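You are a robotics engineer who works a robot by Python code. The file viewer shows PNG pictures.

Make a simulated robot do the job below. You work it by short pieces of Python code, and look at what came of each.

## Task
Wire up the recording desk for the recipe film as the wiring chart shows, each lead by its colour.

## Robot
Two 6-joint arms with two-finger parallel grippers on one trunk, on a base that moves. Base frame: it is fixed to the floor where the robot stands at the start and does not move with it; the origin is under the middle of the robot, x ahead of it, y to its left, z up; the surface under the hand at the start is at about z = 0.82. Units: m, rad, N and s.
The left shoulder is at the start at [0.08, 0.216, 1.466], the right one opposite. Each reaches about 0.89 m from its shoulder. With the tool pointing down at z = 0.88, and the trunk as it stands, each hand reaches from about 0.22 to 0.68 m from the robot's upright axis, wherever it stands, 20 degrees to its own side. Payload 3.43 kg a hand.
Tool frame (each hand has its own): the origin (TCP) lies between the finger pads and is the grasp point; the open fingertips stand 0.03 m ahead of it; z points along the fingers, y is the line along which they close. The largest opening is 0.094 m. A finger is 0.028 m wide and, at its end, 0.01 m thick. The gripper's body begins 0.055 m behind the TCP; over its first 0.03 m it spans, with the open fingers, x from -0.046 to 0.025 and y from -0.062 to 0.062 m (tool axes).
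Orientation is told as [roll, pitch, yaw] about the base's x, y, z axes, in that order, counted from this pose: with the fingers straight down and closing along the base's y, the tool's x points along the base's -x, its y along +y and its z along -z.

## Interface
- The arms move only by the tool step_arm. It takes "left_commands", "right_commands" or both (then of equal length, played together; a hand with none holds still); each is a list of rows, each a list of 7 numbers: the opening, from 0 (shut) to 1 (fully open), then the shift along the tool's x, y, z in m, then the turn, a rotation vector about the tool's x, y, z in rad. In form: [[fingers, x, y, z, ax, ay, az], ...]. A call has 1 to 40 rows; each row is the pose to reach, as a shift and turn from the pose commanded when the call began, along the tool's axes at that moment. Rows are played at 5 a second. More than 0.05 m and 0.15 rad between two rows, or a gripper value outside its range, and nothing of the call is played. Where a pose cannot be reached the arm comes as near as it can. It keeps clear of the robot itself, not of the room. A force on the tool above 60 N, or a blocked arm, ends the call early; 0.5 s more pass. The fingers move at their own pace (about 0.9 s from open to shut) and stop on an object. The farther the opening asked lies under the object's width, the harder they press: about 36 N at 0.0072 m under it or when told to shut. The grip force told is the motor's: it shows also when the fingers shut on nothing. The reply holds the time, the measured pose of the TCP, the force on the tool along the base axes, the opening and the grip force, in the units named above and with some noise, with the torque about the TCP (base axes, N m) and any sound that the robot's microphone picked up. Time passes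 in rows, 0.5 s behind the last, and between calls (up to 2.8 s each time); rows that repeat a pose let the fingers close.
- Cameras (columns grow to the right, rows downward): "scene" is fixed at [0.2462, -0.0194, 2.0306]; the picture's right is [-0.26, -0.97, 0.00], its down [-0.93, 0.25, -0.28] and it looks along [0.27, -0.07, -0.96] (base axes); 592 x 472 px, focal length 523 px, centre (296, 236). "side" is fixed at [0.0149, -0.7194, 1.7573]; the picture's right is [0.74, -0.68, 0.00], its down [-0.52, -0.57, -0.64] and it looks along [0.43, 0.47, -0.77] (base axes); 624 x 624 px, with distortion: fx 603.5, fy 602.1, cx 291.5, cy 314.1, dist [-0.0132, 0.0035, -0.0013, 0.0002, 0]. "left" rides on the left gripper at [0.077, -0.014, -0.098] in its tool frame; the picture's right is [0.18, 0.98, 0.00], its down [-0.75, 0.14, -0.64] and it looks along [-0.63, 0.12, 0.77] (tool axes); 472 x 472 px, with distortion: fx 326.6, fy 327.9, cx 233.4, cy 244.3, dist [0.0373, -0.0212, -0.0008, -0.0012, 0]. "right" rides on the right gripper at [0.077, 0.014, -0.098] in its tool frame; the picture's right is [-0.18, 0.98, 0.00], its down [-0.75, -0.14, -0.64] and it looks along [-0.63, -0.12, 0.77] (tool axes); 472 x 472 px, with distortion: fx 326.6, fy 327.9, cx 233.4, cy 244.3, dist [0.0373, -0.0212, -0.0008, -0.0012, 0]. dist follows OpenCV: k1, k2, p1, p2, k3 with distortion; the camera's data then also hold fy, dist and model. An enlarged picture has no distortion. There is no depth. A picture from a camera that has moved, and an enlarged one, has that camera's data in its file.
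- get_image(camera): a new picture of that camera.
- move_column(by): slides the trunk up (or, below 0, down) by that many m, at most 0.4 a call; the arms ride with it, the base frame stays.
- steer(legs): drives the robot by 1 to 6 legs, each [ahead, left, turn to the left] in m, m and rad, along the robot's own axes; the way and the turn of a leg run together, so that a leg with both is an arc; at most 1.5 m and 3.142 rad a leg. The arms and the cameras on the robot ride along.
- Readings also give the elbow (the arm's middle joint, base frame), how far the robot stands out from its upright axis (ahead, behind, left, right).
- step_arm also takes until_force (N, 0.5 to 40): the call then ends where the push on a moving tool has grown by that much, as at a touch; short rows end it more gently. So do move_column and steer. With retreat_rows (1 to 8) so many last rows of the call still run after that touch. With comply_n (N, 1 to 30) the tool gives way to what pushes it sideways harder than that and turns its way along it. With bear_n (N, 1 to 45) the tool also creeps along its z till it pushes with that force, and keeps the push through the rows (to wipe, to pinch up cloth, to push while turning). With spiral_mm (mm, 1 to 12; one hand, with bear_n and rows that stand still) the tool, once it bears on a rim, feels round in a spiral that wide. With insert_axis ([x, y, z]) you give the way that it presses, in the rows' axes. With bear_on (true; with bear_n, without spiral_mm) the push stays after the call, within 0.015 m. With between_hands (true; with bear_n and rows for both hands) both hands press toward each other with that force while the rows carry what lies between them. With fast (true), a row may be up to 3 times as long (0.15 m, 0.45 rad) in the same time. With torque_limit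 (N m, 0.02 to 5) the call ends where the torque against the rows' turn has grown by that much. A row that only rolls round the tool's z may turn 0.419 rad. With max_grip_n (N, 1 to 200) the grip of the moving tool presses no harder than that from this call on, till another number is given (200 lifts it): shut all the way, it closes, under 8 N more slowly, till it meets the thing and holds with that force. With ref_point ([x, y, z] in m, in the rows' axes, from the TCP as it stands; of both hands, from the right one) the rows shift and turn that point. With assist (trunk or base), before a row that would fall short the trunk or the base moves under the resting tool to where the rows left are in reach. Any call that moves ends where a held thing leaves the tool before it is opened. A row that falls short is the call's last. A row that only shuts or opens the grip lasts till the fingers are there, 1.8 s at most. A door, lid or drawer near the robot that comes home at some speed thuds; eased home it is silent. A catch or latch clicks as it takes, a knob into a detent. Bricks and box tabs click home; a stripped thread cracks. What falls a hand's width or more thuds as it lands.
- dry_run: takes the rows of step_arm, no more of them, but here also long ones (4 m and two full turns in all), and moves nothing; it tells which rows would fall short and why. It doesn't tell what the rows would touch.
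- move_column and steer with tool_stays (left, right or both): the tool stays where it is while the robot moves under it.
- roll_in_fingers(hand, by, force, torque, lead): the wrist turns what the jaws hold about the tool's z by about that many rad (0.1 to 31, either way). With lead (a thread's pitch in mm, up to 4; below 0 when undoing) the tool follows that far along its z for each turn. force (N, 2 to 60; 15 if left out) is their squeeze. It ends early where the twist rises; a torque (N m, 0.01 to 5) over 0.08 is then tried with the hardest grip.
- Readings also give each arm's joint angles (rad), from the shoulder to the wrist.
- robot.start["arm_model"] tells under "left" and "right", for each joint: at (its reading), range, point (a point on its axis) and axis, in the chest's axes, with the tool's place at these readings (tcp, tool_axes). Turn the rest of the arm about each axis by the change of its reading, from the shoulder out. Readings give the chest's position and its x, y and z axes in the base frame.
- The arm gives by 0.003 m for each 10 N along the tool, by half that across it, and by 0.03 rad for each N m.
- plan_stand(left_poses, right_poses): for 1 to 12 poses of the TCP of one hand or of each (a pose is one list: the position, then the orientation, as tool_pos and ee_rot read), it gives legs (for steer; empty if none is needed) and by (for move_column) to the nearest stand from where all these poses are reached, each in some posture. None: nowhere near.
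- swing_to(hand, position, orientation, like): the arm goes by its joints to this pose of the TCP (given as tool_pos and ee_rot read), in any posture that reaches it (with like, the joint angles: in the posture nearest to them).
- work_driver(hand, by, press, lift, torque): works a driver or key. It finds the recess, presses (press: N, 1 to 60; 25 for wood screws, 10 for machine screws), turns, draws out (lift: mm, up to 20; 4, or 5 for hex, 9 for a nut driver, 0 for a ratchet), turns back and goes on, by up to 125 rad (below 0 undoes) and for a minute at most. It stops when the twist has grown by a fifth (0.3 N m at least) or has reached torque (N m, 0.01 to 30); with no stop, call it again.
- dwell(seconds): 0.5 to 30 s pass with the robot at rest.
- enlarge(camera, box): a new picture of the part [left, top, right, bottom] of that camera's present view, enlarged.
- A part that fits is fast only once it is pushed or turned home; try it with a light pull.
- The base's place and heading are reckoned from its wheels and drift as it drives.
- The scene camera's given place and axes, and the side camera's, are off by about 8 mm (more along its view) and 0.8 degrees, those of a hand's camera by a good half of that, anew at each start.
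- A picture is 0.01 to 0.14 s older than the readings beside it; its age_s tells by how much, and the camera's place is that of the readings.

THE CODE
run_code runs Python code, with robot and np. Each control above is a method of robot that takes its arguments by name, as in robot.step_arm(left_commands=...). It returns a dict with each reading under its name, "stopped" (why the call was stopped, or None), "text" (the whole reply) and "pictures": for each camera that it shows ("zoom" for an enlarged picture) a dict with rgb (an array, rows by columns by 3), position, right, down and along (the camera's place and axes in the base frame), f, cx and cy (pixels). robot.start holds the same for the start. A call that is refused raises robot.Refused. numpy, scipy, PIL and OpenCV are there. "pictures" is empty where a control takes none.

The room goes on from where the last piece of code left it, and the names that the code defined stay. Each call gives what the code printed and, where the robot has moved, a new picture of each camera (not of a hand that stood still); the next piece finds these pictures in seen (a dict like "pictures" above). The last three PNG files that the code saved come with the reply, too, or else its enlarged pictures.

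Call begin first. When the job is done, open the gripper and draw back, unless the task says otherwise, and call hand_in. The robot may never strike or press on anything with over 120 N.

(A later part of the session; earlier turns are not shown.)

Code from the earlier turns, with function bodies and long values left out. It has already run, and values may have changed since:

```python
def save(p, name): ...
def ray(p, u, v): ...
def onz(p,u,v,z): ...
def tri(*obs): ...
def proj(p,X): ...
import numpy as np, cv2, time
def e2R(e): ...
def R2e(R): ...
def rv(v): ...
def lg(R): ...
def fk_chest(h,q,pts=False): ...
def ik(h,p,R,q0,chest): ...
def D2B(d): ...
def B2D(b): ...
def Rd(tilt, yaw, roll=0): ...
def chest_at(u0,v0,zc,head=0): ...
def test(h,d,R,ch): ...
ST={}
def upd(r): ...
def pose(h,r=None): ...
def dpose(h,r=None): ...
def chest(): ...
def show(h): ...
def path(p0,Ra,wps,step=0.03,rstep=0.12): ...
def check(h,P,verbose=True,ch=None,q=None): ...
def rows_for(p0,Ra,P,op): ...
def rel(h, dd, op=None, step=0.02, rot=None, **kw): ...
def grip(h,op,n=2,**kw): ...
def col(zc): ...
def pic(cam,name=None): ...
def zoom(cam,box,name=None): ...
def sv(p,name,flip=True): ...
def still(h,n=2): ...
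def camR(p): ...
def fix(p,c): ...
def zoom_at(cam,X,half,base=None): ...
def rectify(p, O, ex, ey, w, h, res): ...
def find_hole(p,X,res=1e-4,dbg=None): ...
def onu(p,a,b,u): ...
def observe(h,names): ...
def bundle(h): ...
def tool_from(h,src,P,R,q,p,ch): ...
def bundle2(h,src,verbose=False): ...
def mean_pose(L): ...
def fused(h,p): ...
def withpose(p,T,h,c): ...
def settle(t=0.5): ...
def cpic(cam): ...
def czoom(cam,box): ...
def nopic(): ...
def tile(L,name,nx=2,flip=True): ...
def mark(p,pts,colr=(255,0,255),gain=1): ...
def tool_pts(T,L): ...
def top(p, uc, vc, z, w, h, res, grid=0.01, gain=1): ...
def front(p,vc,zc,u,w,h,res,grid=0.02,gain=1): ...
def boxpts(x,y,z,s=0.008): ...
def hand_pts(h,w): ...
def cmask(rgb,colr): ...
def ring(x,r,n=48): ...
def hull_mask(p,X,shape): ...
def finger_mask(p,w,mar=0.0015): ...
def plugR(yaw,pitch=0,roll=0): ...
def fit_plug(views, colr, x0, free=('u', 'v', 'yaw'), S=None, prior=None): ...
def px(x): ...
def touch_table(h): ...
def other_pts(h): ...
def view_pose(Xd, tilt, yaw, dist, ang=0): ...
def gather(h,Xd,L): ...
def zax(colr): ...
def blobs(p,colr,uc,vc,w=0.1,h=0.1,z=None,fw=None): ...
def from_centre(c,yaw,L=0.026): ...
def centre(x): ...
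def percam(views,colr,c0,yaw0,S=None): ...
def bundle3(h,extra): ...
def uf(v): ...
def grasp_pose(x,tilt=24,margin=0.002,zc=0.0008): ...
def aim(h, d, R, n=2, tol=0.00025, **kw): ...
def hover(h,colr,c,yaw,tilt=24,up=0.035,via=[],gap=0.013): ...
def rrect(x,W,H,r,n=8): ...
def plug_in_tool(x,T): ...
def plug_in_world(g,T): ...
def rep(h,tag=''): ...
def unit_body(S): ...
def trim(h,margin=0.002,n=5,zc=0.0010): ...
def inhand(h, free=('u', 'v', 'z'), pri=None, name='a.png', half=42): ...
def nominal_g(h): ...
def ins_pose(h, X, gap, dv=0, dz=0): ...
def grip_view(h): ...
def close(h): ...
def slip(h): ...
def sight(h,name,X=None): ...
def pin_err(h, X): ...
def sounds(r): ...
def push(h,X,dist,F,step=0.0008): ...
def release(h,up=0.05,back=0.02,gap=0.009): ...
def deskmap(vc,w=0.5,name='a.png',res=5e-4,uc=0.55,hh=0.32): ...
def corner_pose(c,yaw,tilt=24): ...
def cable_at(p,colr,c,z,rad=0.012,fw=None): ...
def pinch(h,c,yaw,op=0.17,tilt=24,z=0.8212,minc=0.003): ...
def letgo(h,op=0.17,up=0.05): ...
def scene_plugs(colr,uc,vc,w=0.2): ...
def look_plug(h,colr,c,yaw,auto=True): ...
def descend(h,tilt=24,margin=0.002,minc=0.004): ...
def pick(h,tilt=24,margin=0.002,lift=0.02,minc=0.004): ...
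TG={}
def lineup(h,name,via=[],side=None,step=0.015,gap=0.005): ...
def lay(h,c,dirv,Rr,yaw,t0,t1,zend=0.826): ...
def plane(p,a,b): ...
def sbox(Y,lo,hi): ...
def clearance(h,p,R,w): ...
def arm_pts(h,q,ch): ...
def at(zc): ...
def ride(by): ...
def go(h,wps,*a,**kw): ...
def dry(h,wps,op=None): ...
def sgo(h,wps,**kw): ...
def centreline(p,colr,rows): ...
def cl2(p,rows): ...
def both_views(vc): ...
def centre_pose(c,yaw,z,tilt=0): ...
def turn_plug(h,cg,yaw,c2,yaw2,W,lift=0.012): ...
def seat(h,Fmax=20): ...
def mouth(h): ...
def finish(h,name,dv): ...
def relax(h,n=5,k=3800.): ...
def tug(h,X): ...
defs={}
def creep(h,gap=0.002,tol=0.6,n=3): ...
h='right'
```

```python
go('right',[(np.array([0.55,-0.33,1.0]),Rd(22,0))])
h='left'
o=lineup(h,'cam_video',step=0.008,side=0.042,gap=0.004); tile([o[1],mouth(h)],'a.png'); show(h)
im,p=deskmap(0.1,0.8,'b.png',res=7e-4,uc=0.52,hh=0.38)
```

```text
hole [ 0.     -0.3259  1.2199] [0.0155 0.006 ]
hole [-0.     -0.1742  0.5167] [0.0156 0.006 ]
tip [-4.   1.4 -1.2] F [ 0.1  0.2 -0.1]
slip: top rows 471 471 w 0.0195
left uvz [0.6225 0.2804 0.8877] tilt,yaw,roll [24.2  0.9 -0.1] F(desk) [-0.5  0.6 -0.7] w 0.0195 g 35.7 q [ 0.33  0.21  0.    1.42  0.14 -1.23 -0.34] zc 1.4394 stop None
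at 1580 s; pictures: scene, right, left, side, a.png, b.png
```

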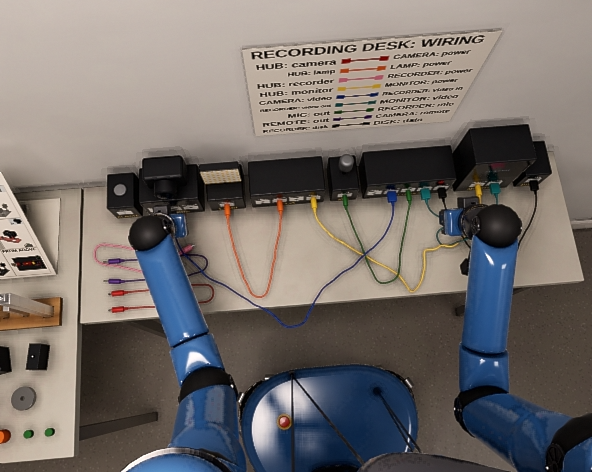

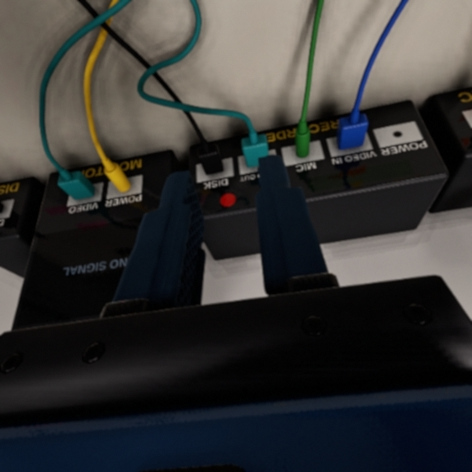

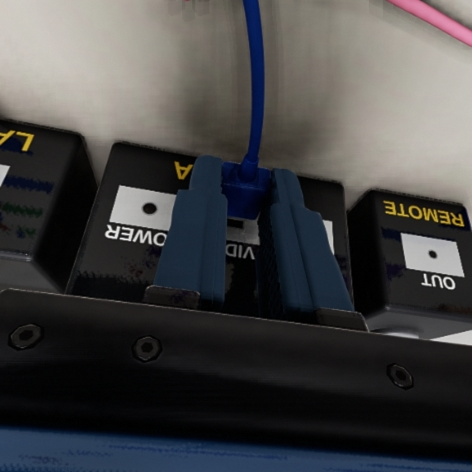

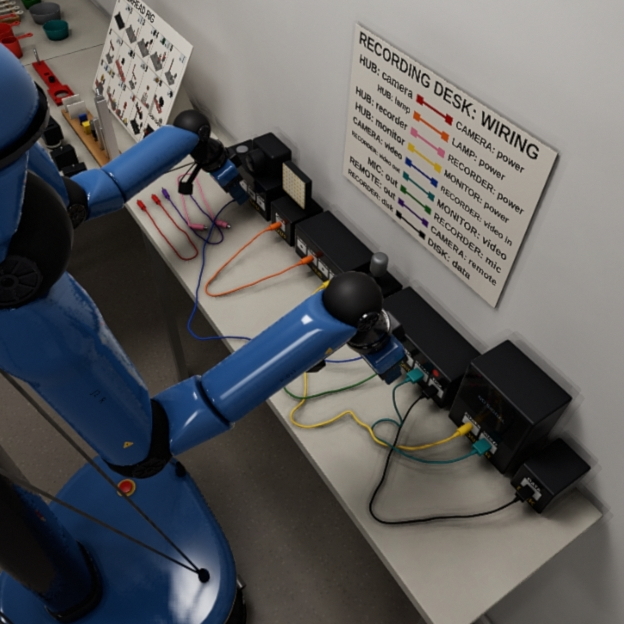

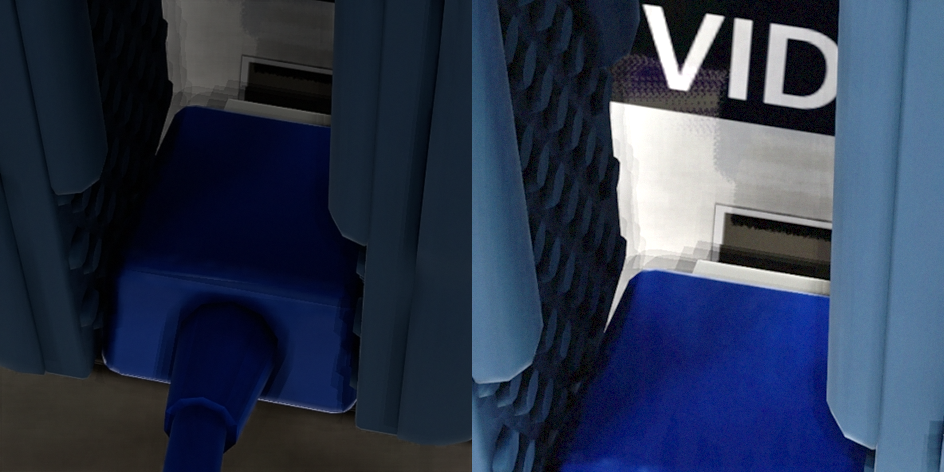

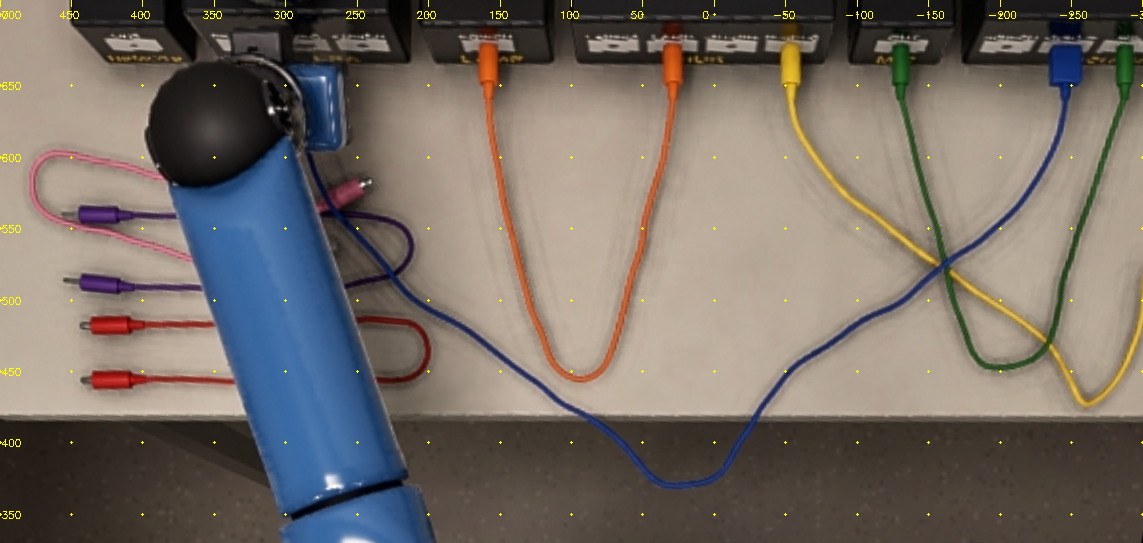

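```python
rel(h,[0.001,-0.0016,0.001],step=0.001,until_force=3); print(pin_err(h,TG[h])); sv(mouth(h),'a.png')
```

```text
[-3.5576 -0.931   0.8096]
at 1582 s; pictures: scene, side, a.png
```

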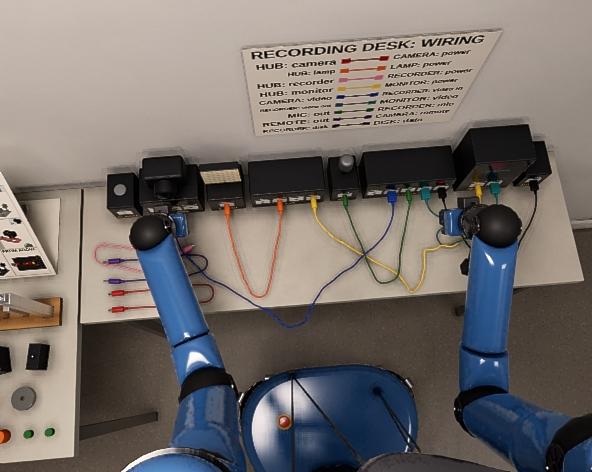

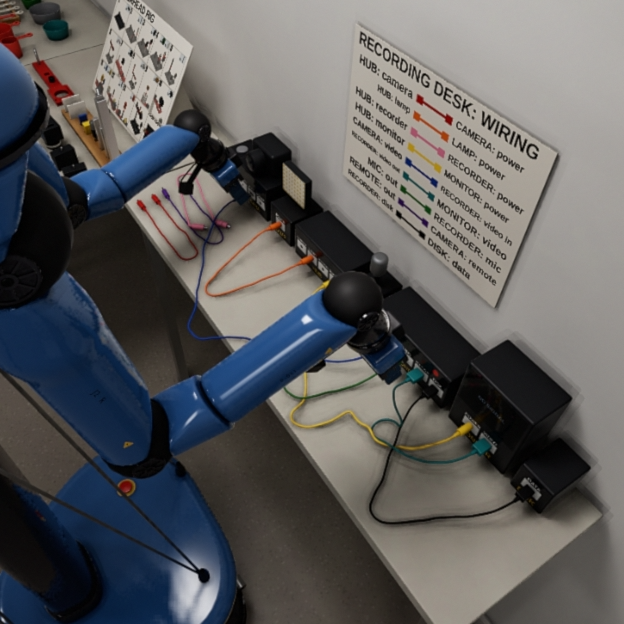

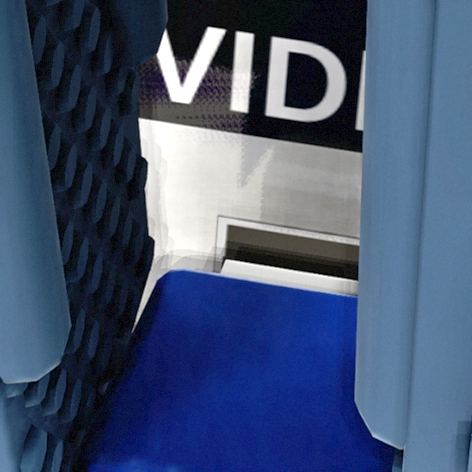

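```python
print(finish(h,'cam_video',0.04))
```

```text
STOP stopped in row 15 (left hand): the force on the tool changed by as much as was asked; the commanded pose now lies on the row's line, as far along as the tool got
push 11.5 mm lim 6 -> tip [ 3.8 -0.6 -0.4] F end [-3.2  1.4  0.8] F [-2.9  0.8 -1.2] [] 
push 9.2 mm lim 20 -> tip [ 9.4 -0.7 -0.8] F end [-9.3  2.6 -0.2] F [-9.1  2.  -0.7] ['heard: snap'] 
relaxed [ 3.  -0.   0.4]
pull: tip 8.7 -> 8.7 F [ 3.  -0.   0.4] []
relaxed [-0.4 -0.1  0.4] []
released [] 0.0287
True
at 1605 s; pictures: scene, left, side, a.png
```

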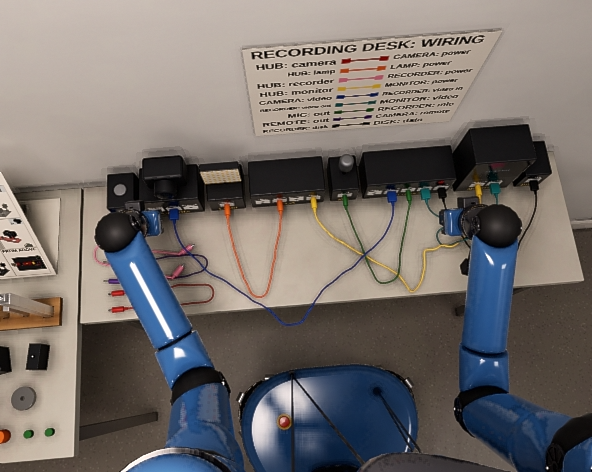

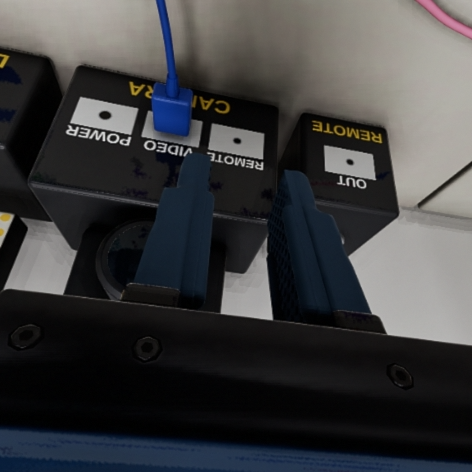

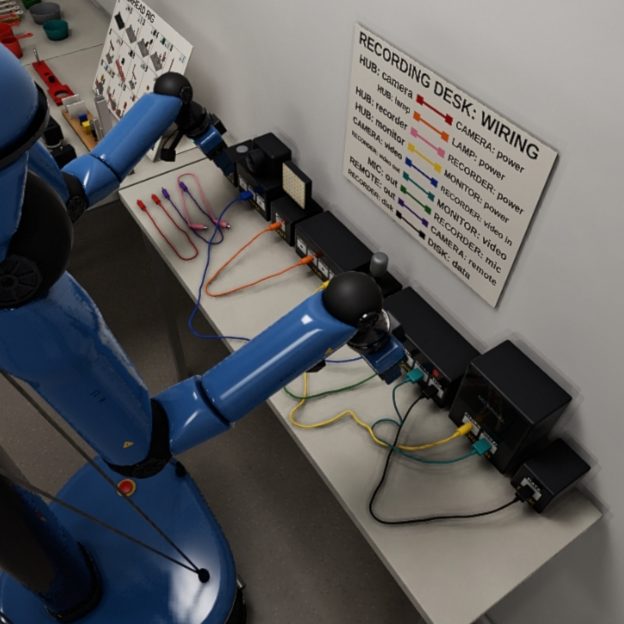

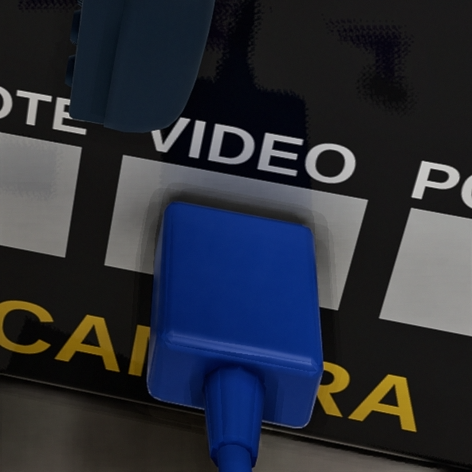

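```python
c=np.array([0.580,0.476])
d,R=centre_pose(c,0,0.8203+0.06,5)
go(h,[(np.array([0.57,0.40,0.96]),Rd(15,0)),(d,R)],op=0.27); settle()
p=zoom_at(h,D2B([0.57,0.455,0.822]),130); w=ST[h+'_width']
for cc in [c,(0.600,0.457),(0.556,0.457)]:
    try: print(cable_at(p,'pink',cc,0.822,fw=w,rad=0.008))
    except Exception as e: print('ERR')
sv(p,'a.png'); show(h); print(defs['lay'][1] if 'lay' in defs else 'no lay src')
```

```text
(array([0.58  , 0.4757]), np.float64(179.2402629662397))
ERR
(array([0.5541, 0.4577]), np.float64(69.37364138079795))
left uvz [0.5785 0.4735 0.9086] tilt,yaw,roll [ 5.2 -0.1  0.3] F(desk) [ 0.4  0.1 -0.7] w 0.0255 g 0.1 q [ 0.66  0.57  0.    1.    0.05 -1.49 -0.66] zc 1.4393 stop None
no lay src
at 1608 s; pictures: scene, left, side, a.png
```

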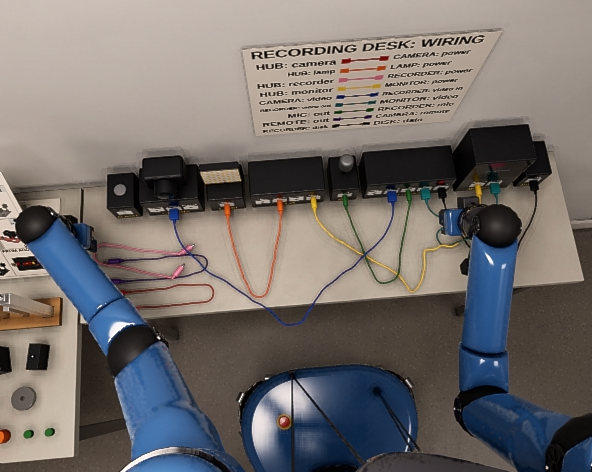

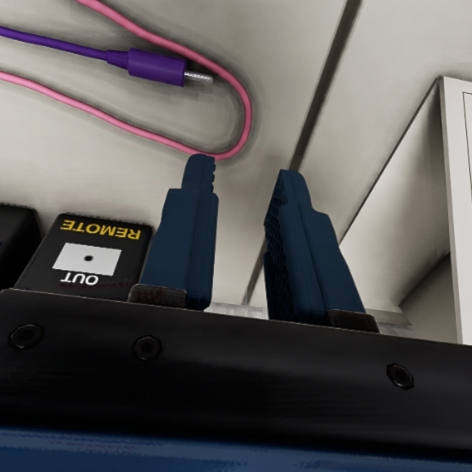

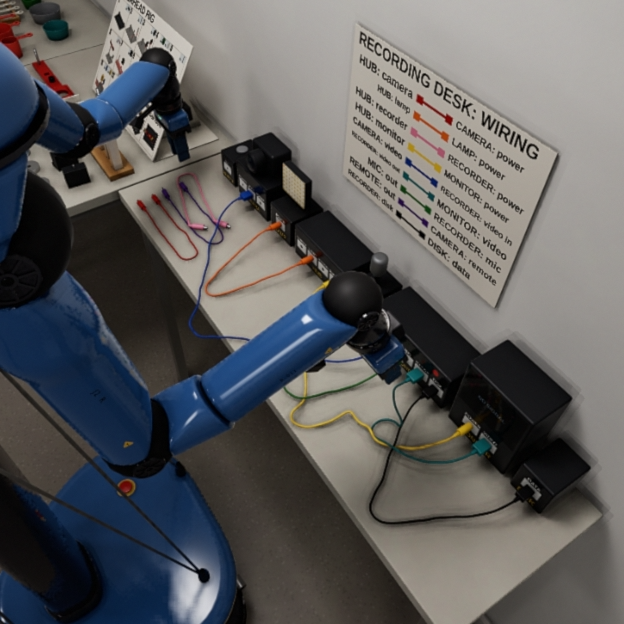

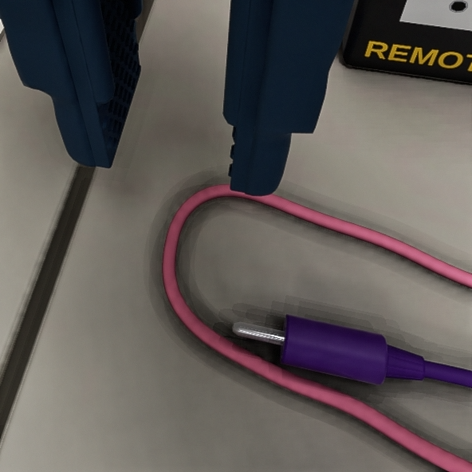

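```python
go('right',[(np.array([0.50,-0.52,1.03]),Rd(22,0))]); col(1.41)
pinch(h,np.array([0.5668,0.4742]),0,op=0.27,tilt=5,z=0.8203)
assert ST[h+'_width']>0.002
r=rel(h,[-0.004,0.002,0.003],step=0.003); r=rel(h,[-0.002,-0.002,0.025],step=0.005,until_force=2.5); settle(); show(h)
```

```text
Traceback (most recent call last):
  File "code150", line 2, in <module>
    pinch(h,np.array([0.5668,0.4742]),0,op=0.27,tilt=5,z=0.8203)
    ~~~~~^^^^^^^^^^^^^^^^^^^^^^^^^^^^^^^^^^^^^^^^^^^^^^^^^^^^^^^
AssertionError: (0.0003, 'finger', 'table2')
at 1611 s; pictures: scene, right, side
```

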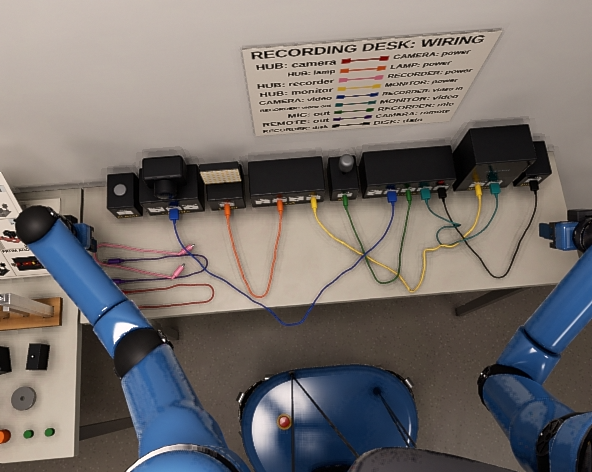

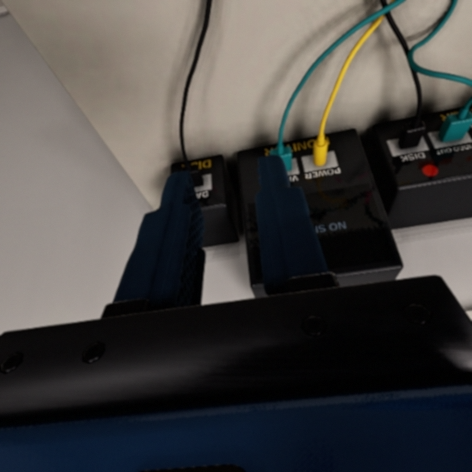

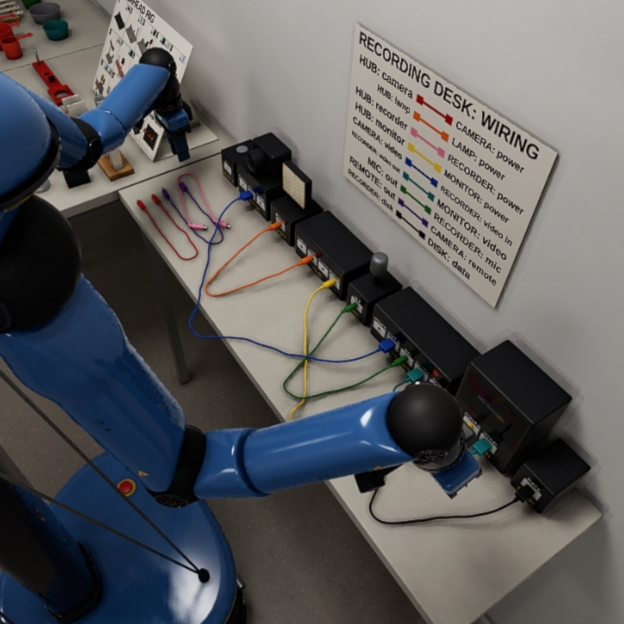

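```python
pinch(h,np.array([0.5668,0.4742]),0,op=0.27,tilt=5,z=0.8203,minc=0.0)
assert ST[h+'_width']>0.002
r=rel(h,[-0.004,0.002,0.003],step=0.003); r=rel(h,[-0.002,-0.002,0.025],step=0.005,until_force=2.5); settle(); show(h)
```

```text
corner [0.5662 0.4721 0.8196] [0.03, -0.66, 0.85]
pinch w 0.0037 15.8
left uvz [0.5721 0.4718 0.8781] tilt,yaw,roll [ 4.9 -0.1  0. ] F(desk) [ 0.8  0.3 -0.3] w 0.0037 g 15.7 q [ 0.66  0.55  0.    1.    0.05 -1.49 -0.67] zc 1.4113 stop None
at 1622 s; pictures: scene, left, side
```

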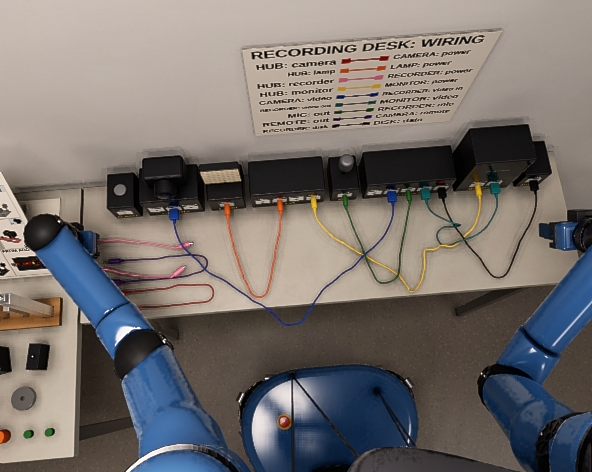

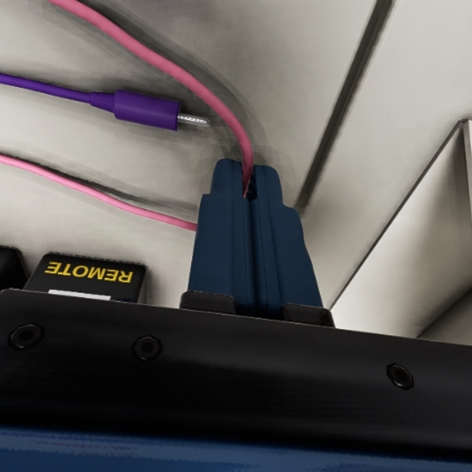

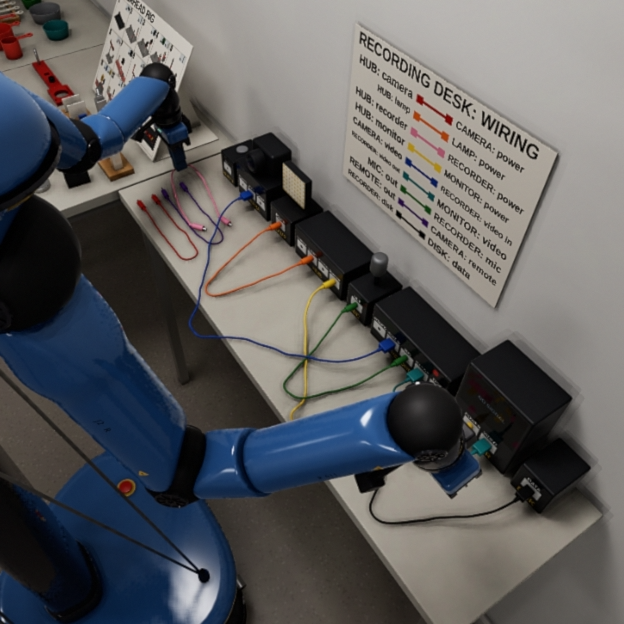

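```python
r=go(h,[(np.array([0.565,0.462,0.95]),Rd(5,0)),(np.array([0.556,0.43,1.00]),Rd(6,0))],step=0.006,until_force=2.5); assert not r['stopped']
settle(); show(h); im,p=deskmap(0.3,0.4,'a.png',res=4e-4)
```

```text
left uvz [0.5558 0.4302 0.9997] tilt,yaw,roll [ 6.  -0.1  0. ] F(desk) [-0.1  0.4  0.3] w 0.0035 g 15.4 q [ 0.62  0.46  0.    1.55  0.07 -1.92 -0.6 ] zc 1.4113 stop None
at 1629 s; pictures: scene, left, side, a.png
```

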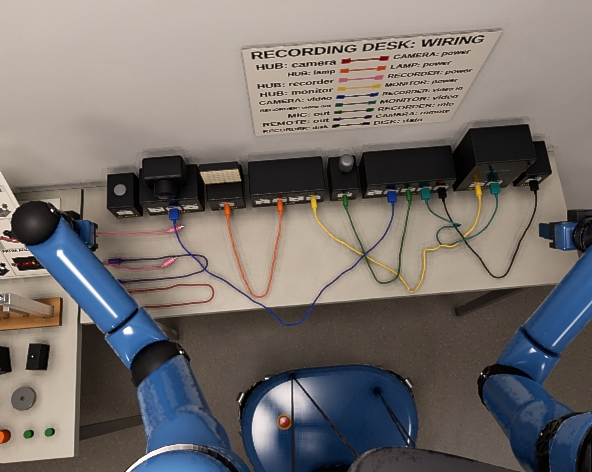

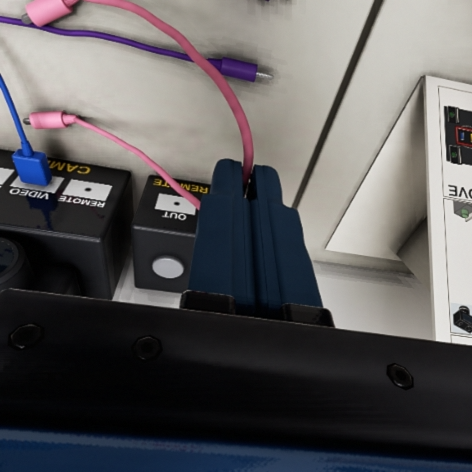

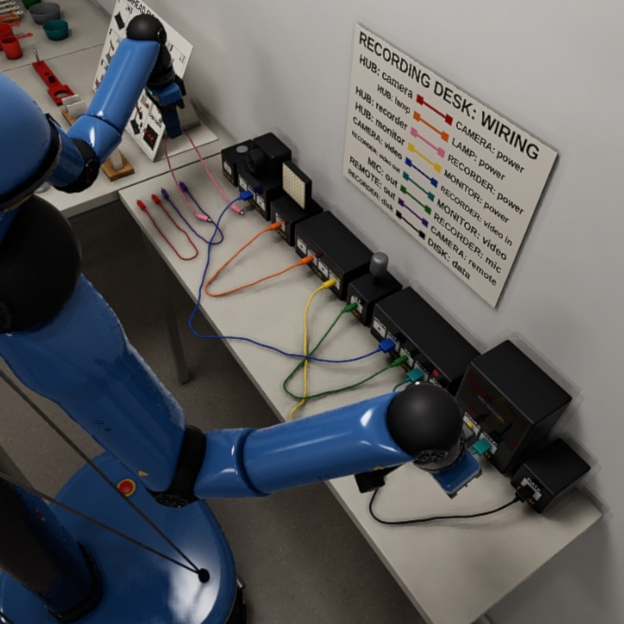

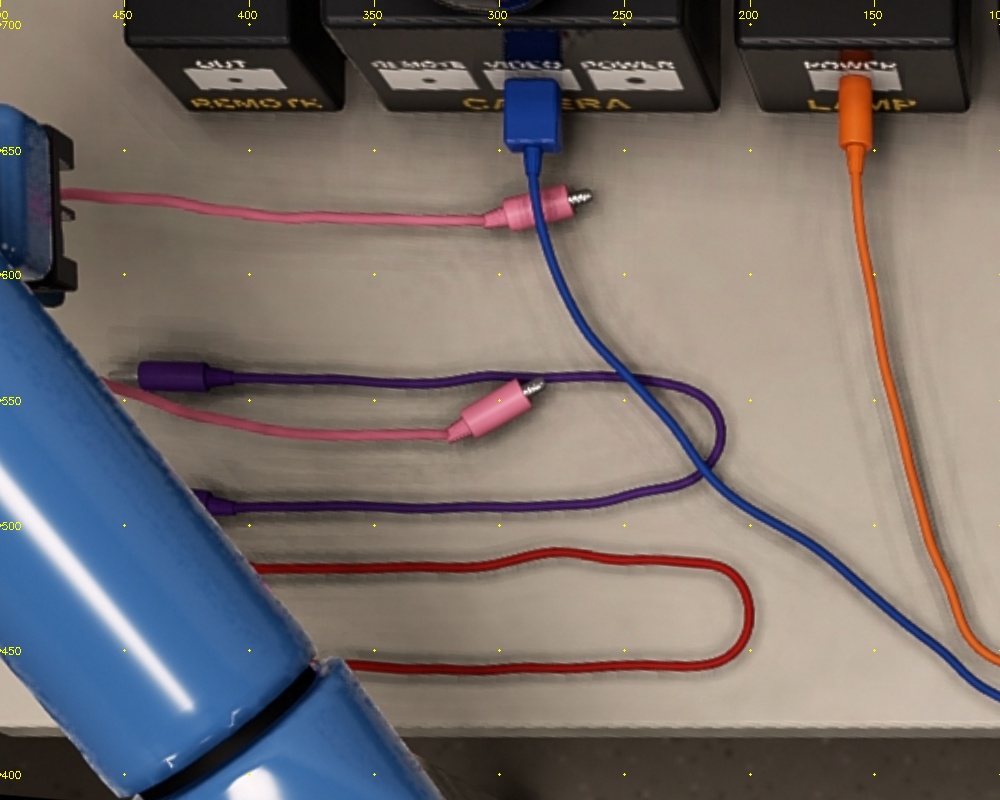

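```python
ride(0.05); rel(h,[-0.01,-0.015,0],step=0.005); settle(); im,p=deskmap(0.3,0.4,'b.png',res=5e-4)
ride(0.04); settle(); im,p=deskmap(0.3,0.4,'a.png',res=5e-4); show(h)
```

```text
ride None 1.4576
ride None 1.499
left uvz [0.5453 0.4157 1.0914] tilt,yaw,roll [ 6.  0. -0.] F(desk) [-0.5  0.  -0.7] w 0.0035 g 15.9 q [ 0.61  0.42  0.    1.62  0.06 -1.96 -0.59] zc 1.499 stop None
at 1640 s; pictures: scene, right, left, side, b.png, a.png
```

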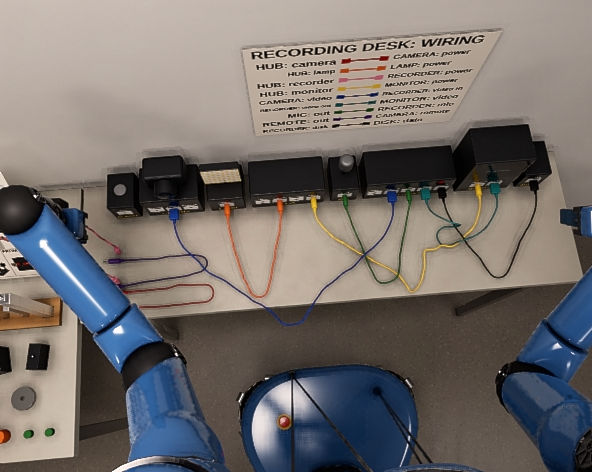

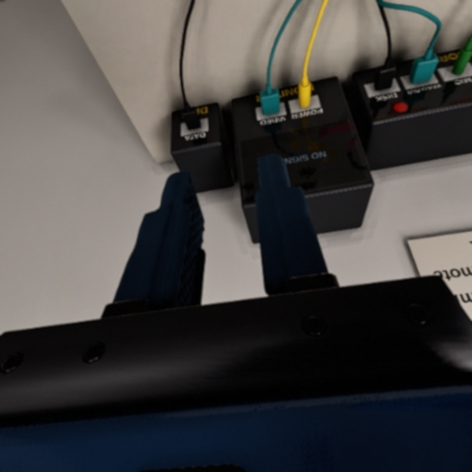

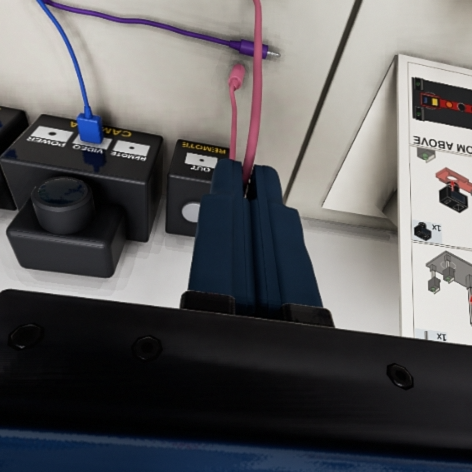

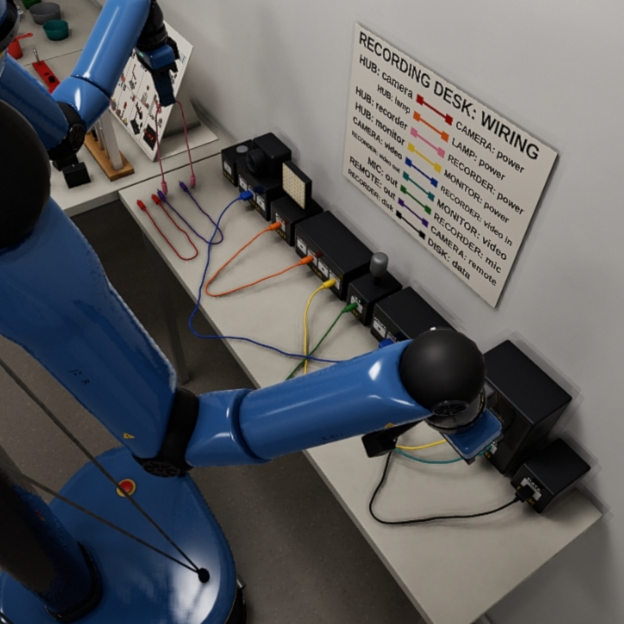

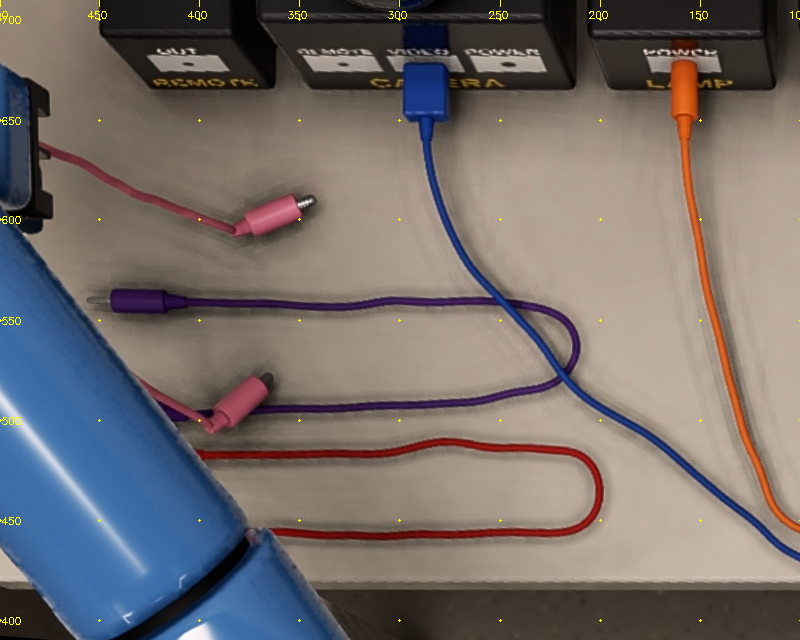

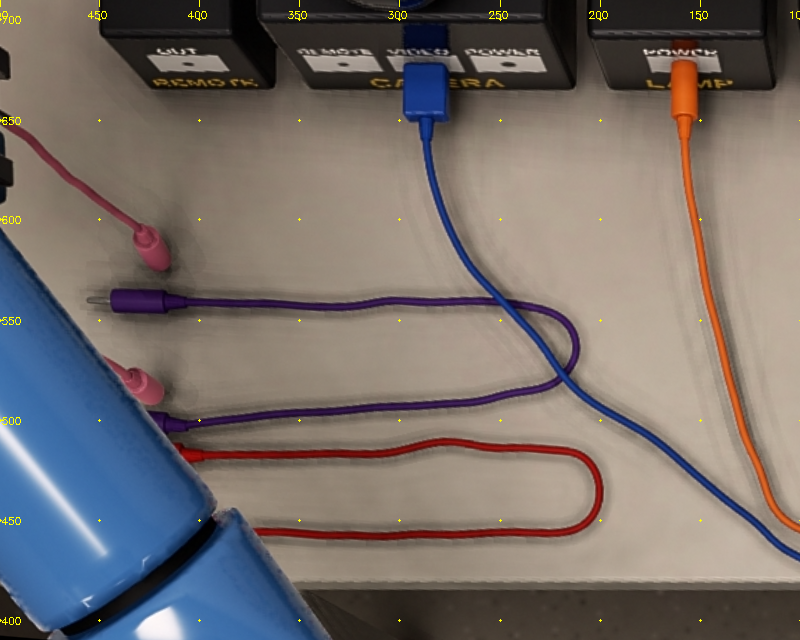

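```python
ride(0.07); col(ST['chest position'][2]+0.07); p0=dpose(h)[0]; print(p0)
go(h,[(np.array([0.533,0.03,p0[2]]),Rd(6,0))],step=0.008); upd(robot.dwell(seconds=2)); show(h)
im,p=deskmap(0.0,0.5,'a.png',res=5e-4)
```

```text
ride None 1.5057
[0.5455 0.4162 1.0997]
check left err 0.0204 margin 0.00 jump 0.02 [-0.28  0.21  0.    1.95 -0.03 -2.01  0.26]
Traceback (most recent call last):
  File "code154", line 2, in <module>
    go(h,[(np.array([0.533,0.03,p0[2]]),Rd(6,0))],step=0.008); upd(robot.dwell(seconds=2)); show(h)
    ~~^^^^^^^^^^^^^^^^^^^^^^^^^^^^^^^^^^^^^^^^^^^^^^^^^^^^^^^
RuntimeError: path not reachable
at 1643 s; pictures: scene, right, left, side
```

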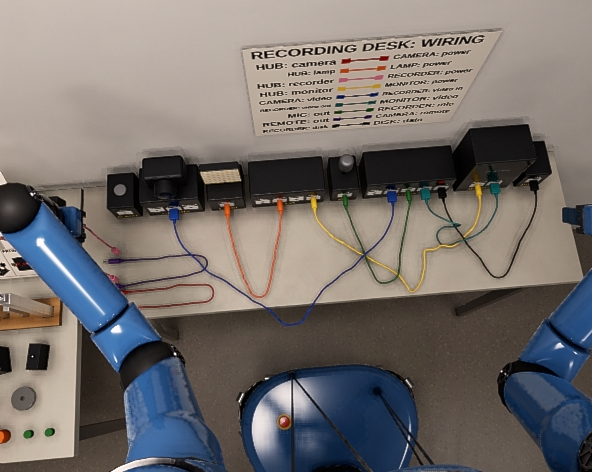

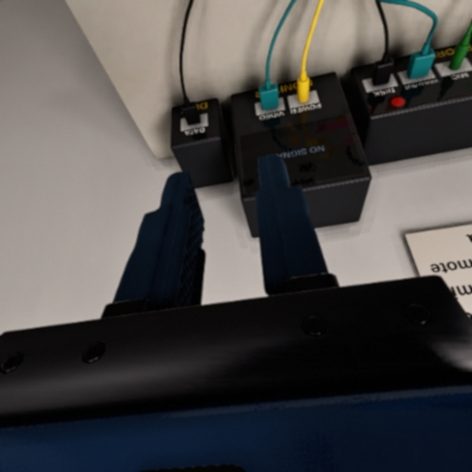

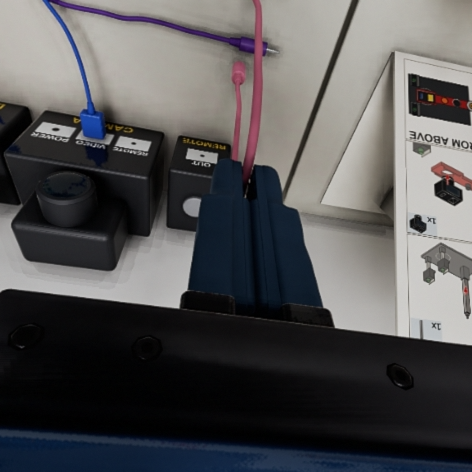

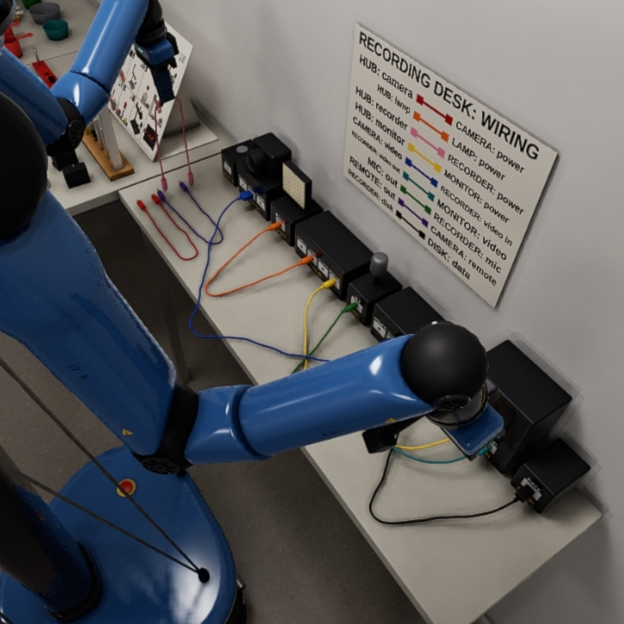

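```python
go(h,[(np.array([0.535,0.415,1.155]),Rd(24,0))],step=0.006,rstep=0.03)
go(h,[(np.array([0.522,0.03,1.155]),Rd(26,0))],step=0.008); upd(robot.dwell(seconds=2)); show(h)
im,p=deskmap(0.0,0.5,'a.png',res=5e-4)
```

```text
left uvz [0.5218 0.0306 1.1552] tilt,yaw,roll [26.   0.2 -0.3] F(desk) [-0.4  0.1  0.1] w 0.0035 g 15.4 q [-0.35  0.08  0.    2.26 -0.15 -1.9   0.26] zc 1.5058 stop None
at 1664 s; pictures: scene, left, side, a.png
```

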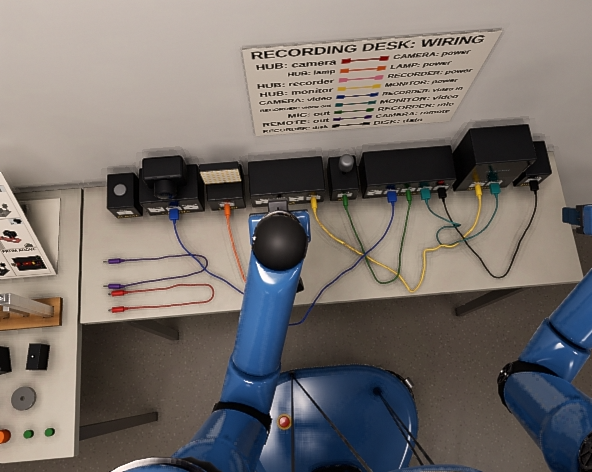

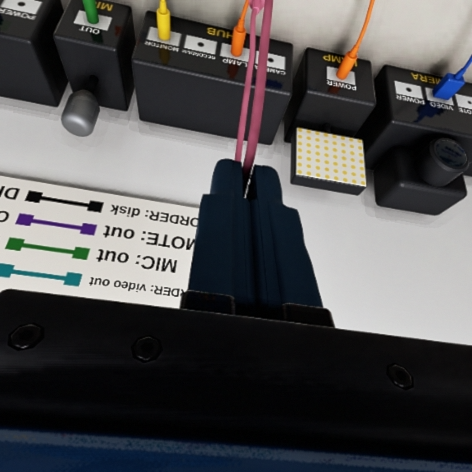

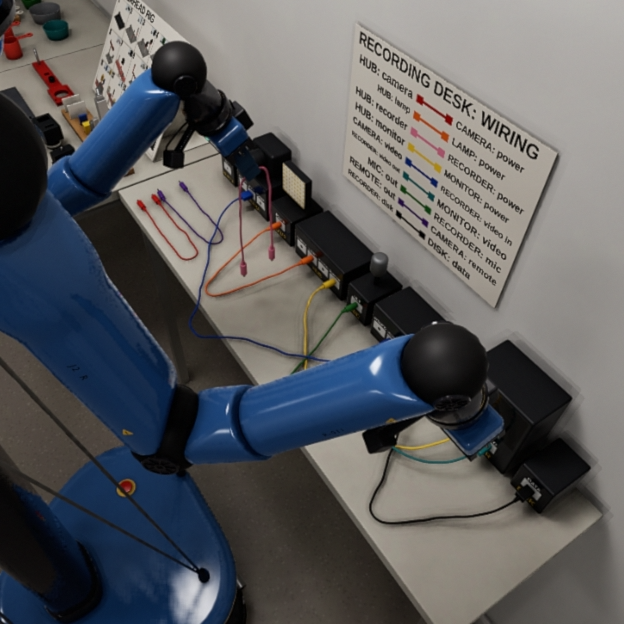

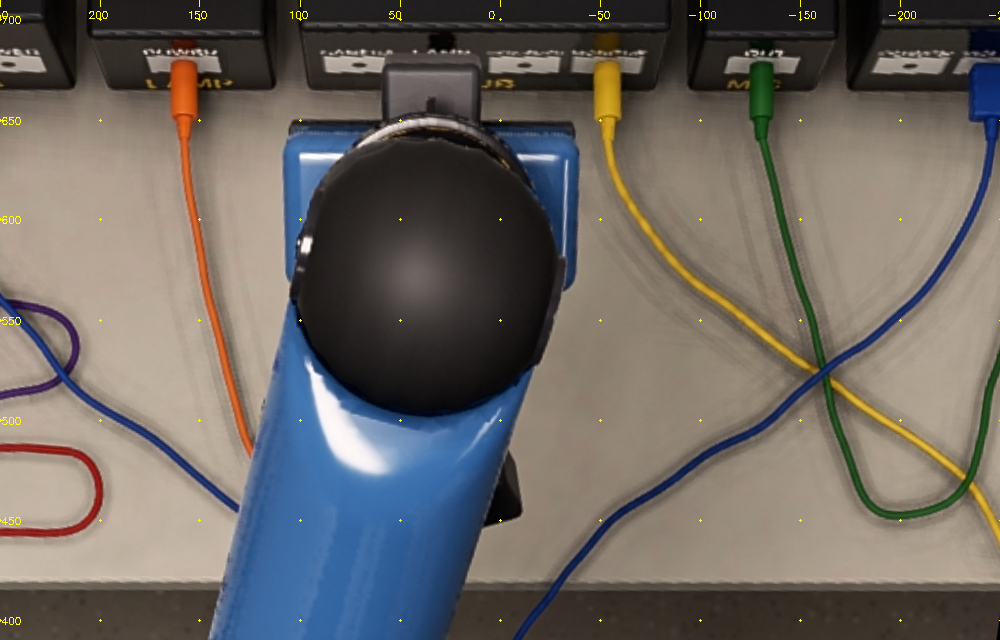

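```python
p=cpic('side')
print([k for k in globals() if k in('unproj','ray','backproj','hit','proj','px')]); 
z=czoom('side',[200,150,320,300]); sv(z,'a.png',False)
m=cmask(z['rgb'],'pink'); from scipy import ndimage as ni
lab,n=ni.label(ni.binary_opening(m,np.ones((15,15))))
for i in range(1,n+1):
    jj,ii=np.nonzero(lab==i); a,b=ii.mean(),jj.mean()
    dr=np.array(z['along'])+np.array(z['right'])*(a-z['cx'])/z['f']+np.array(z['down'])*(b-z['cy'])/z['f']
    o=B2D(np.array(z['position'])); dd=B2D(dr); t=(0.03-o[1])/dd[1]; print(len(ii),(a,b),o+t*dd)
```

```text
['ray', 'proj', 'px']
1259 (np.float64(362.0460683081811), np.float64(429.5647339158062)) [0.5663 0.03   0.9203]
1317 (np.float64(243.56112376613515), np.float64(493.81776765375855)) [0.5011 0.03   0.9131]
at 1667 s; pictures: a.png
```

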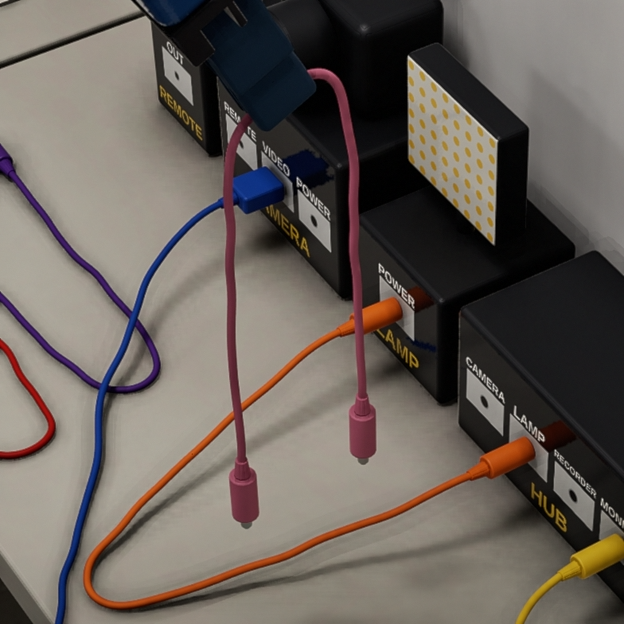

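```python
go(h,[(np.array([0.520,0.012,1.155]),Rd(26,0))],step=0.004)
ride(-0.06); upd(robot.dwell(seconds=1))
W=[centre_pose([0.533,v],0,z,t) for v,z,t in [(0.008,1.053,26),(-0.002,1.045,25),(-0.04,1.027,22),(-0.095,1.002,18),(-0.15,0.962,13),(-0.195,0.915,8),(-0.225,0.88,5)]]
r=go(h,W,step=0.007,rstep=0.05); settle(); show(h)
im,p=deskmap(-0.06,0.5,'a.png',res=5e-4)
```

```text
ride None 1.4507
left uvz [ 0.5286 -0.2247  0.9106] tilt,yaw,roll [ 5.1 -0.1 -0.1] F(desk) [-0.2 -0.   0.1] w 0.0032 g 16.1 q [-0.76  0.5   0.    1.08 -0.06 -1.51  0.76] zc 1.4507 stop None
at 1686 s; pictures: scene, right, left, side, a.png
```

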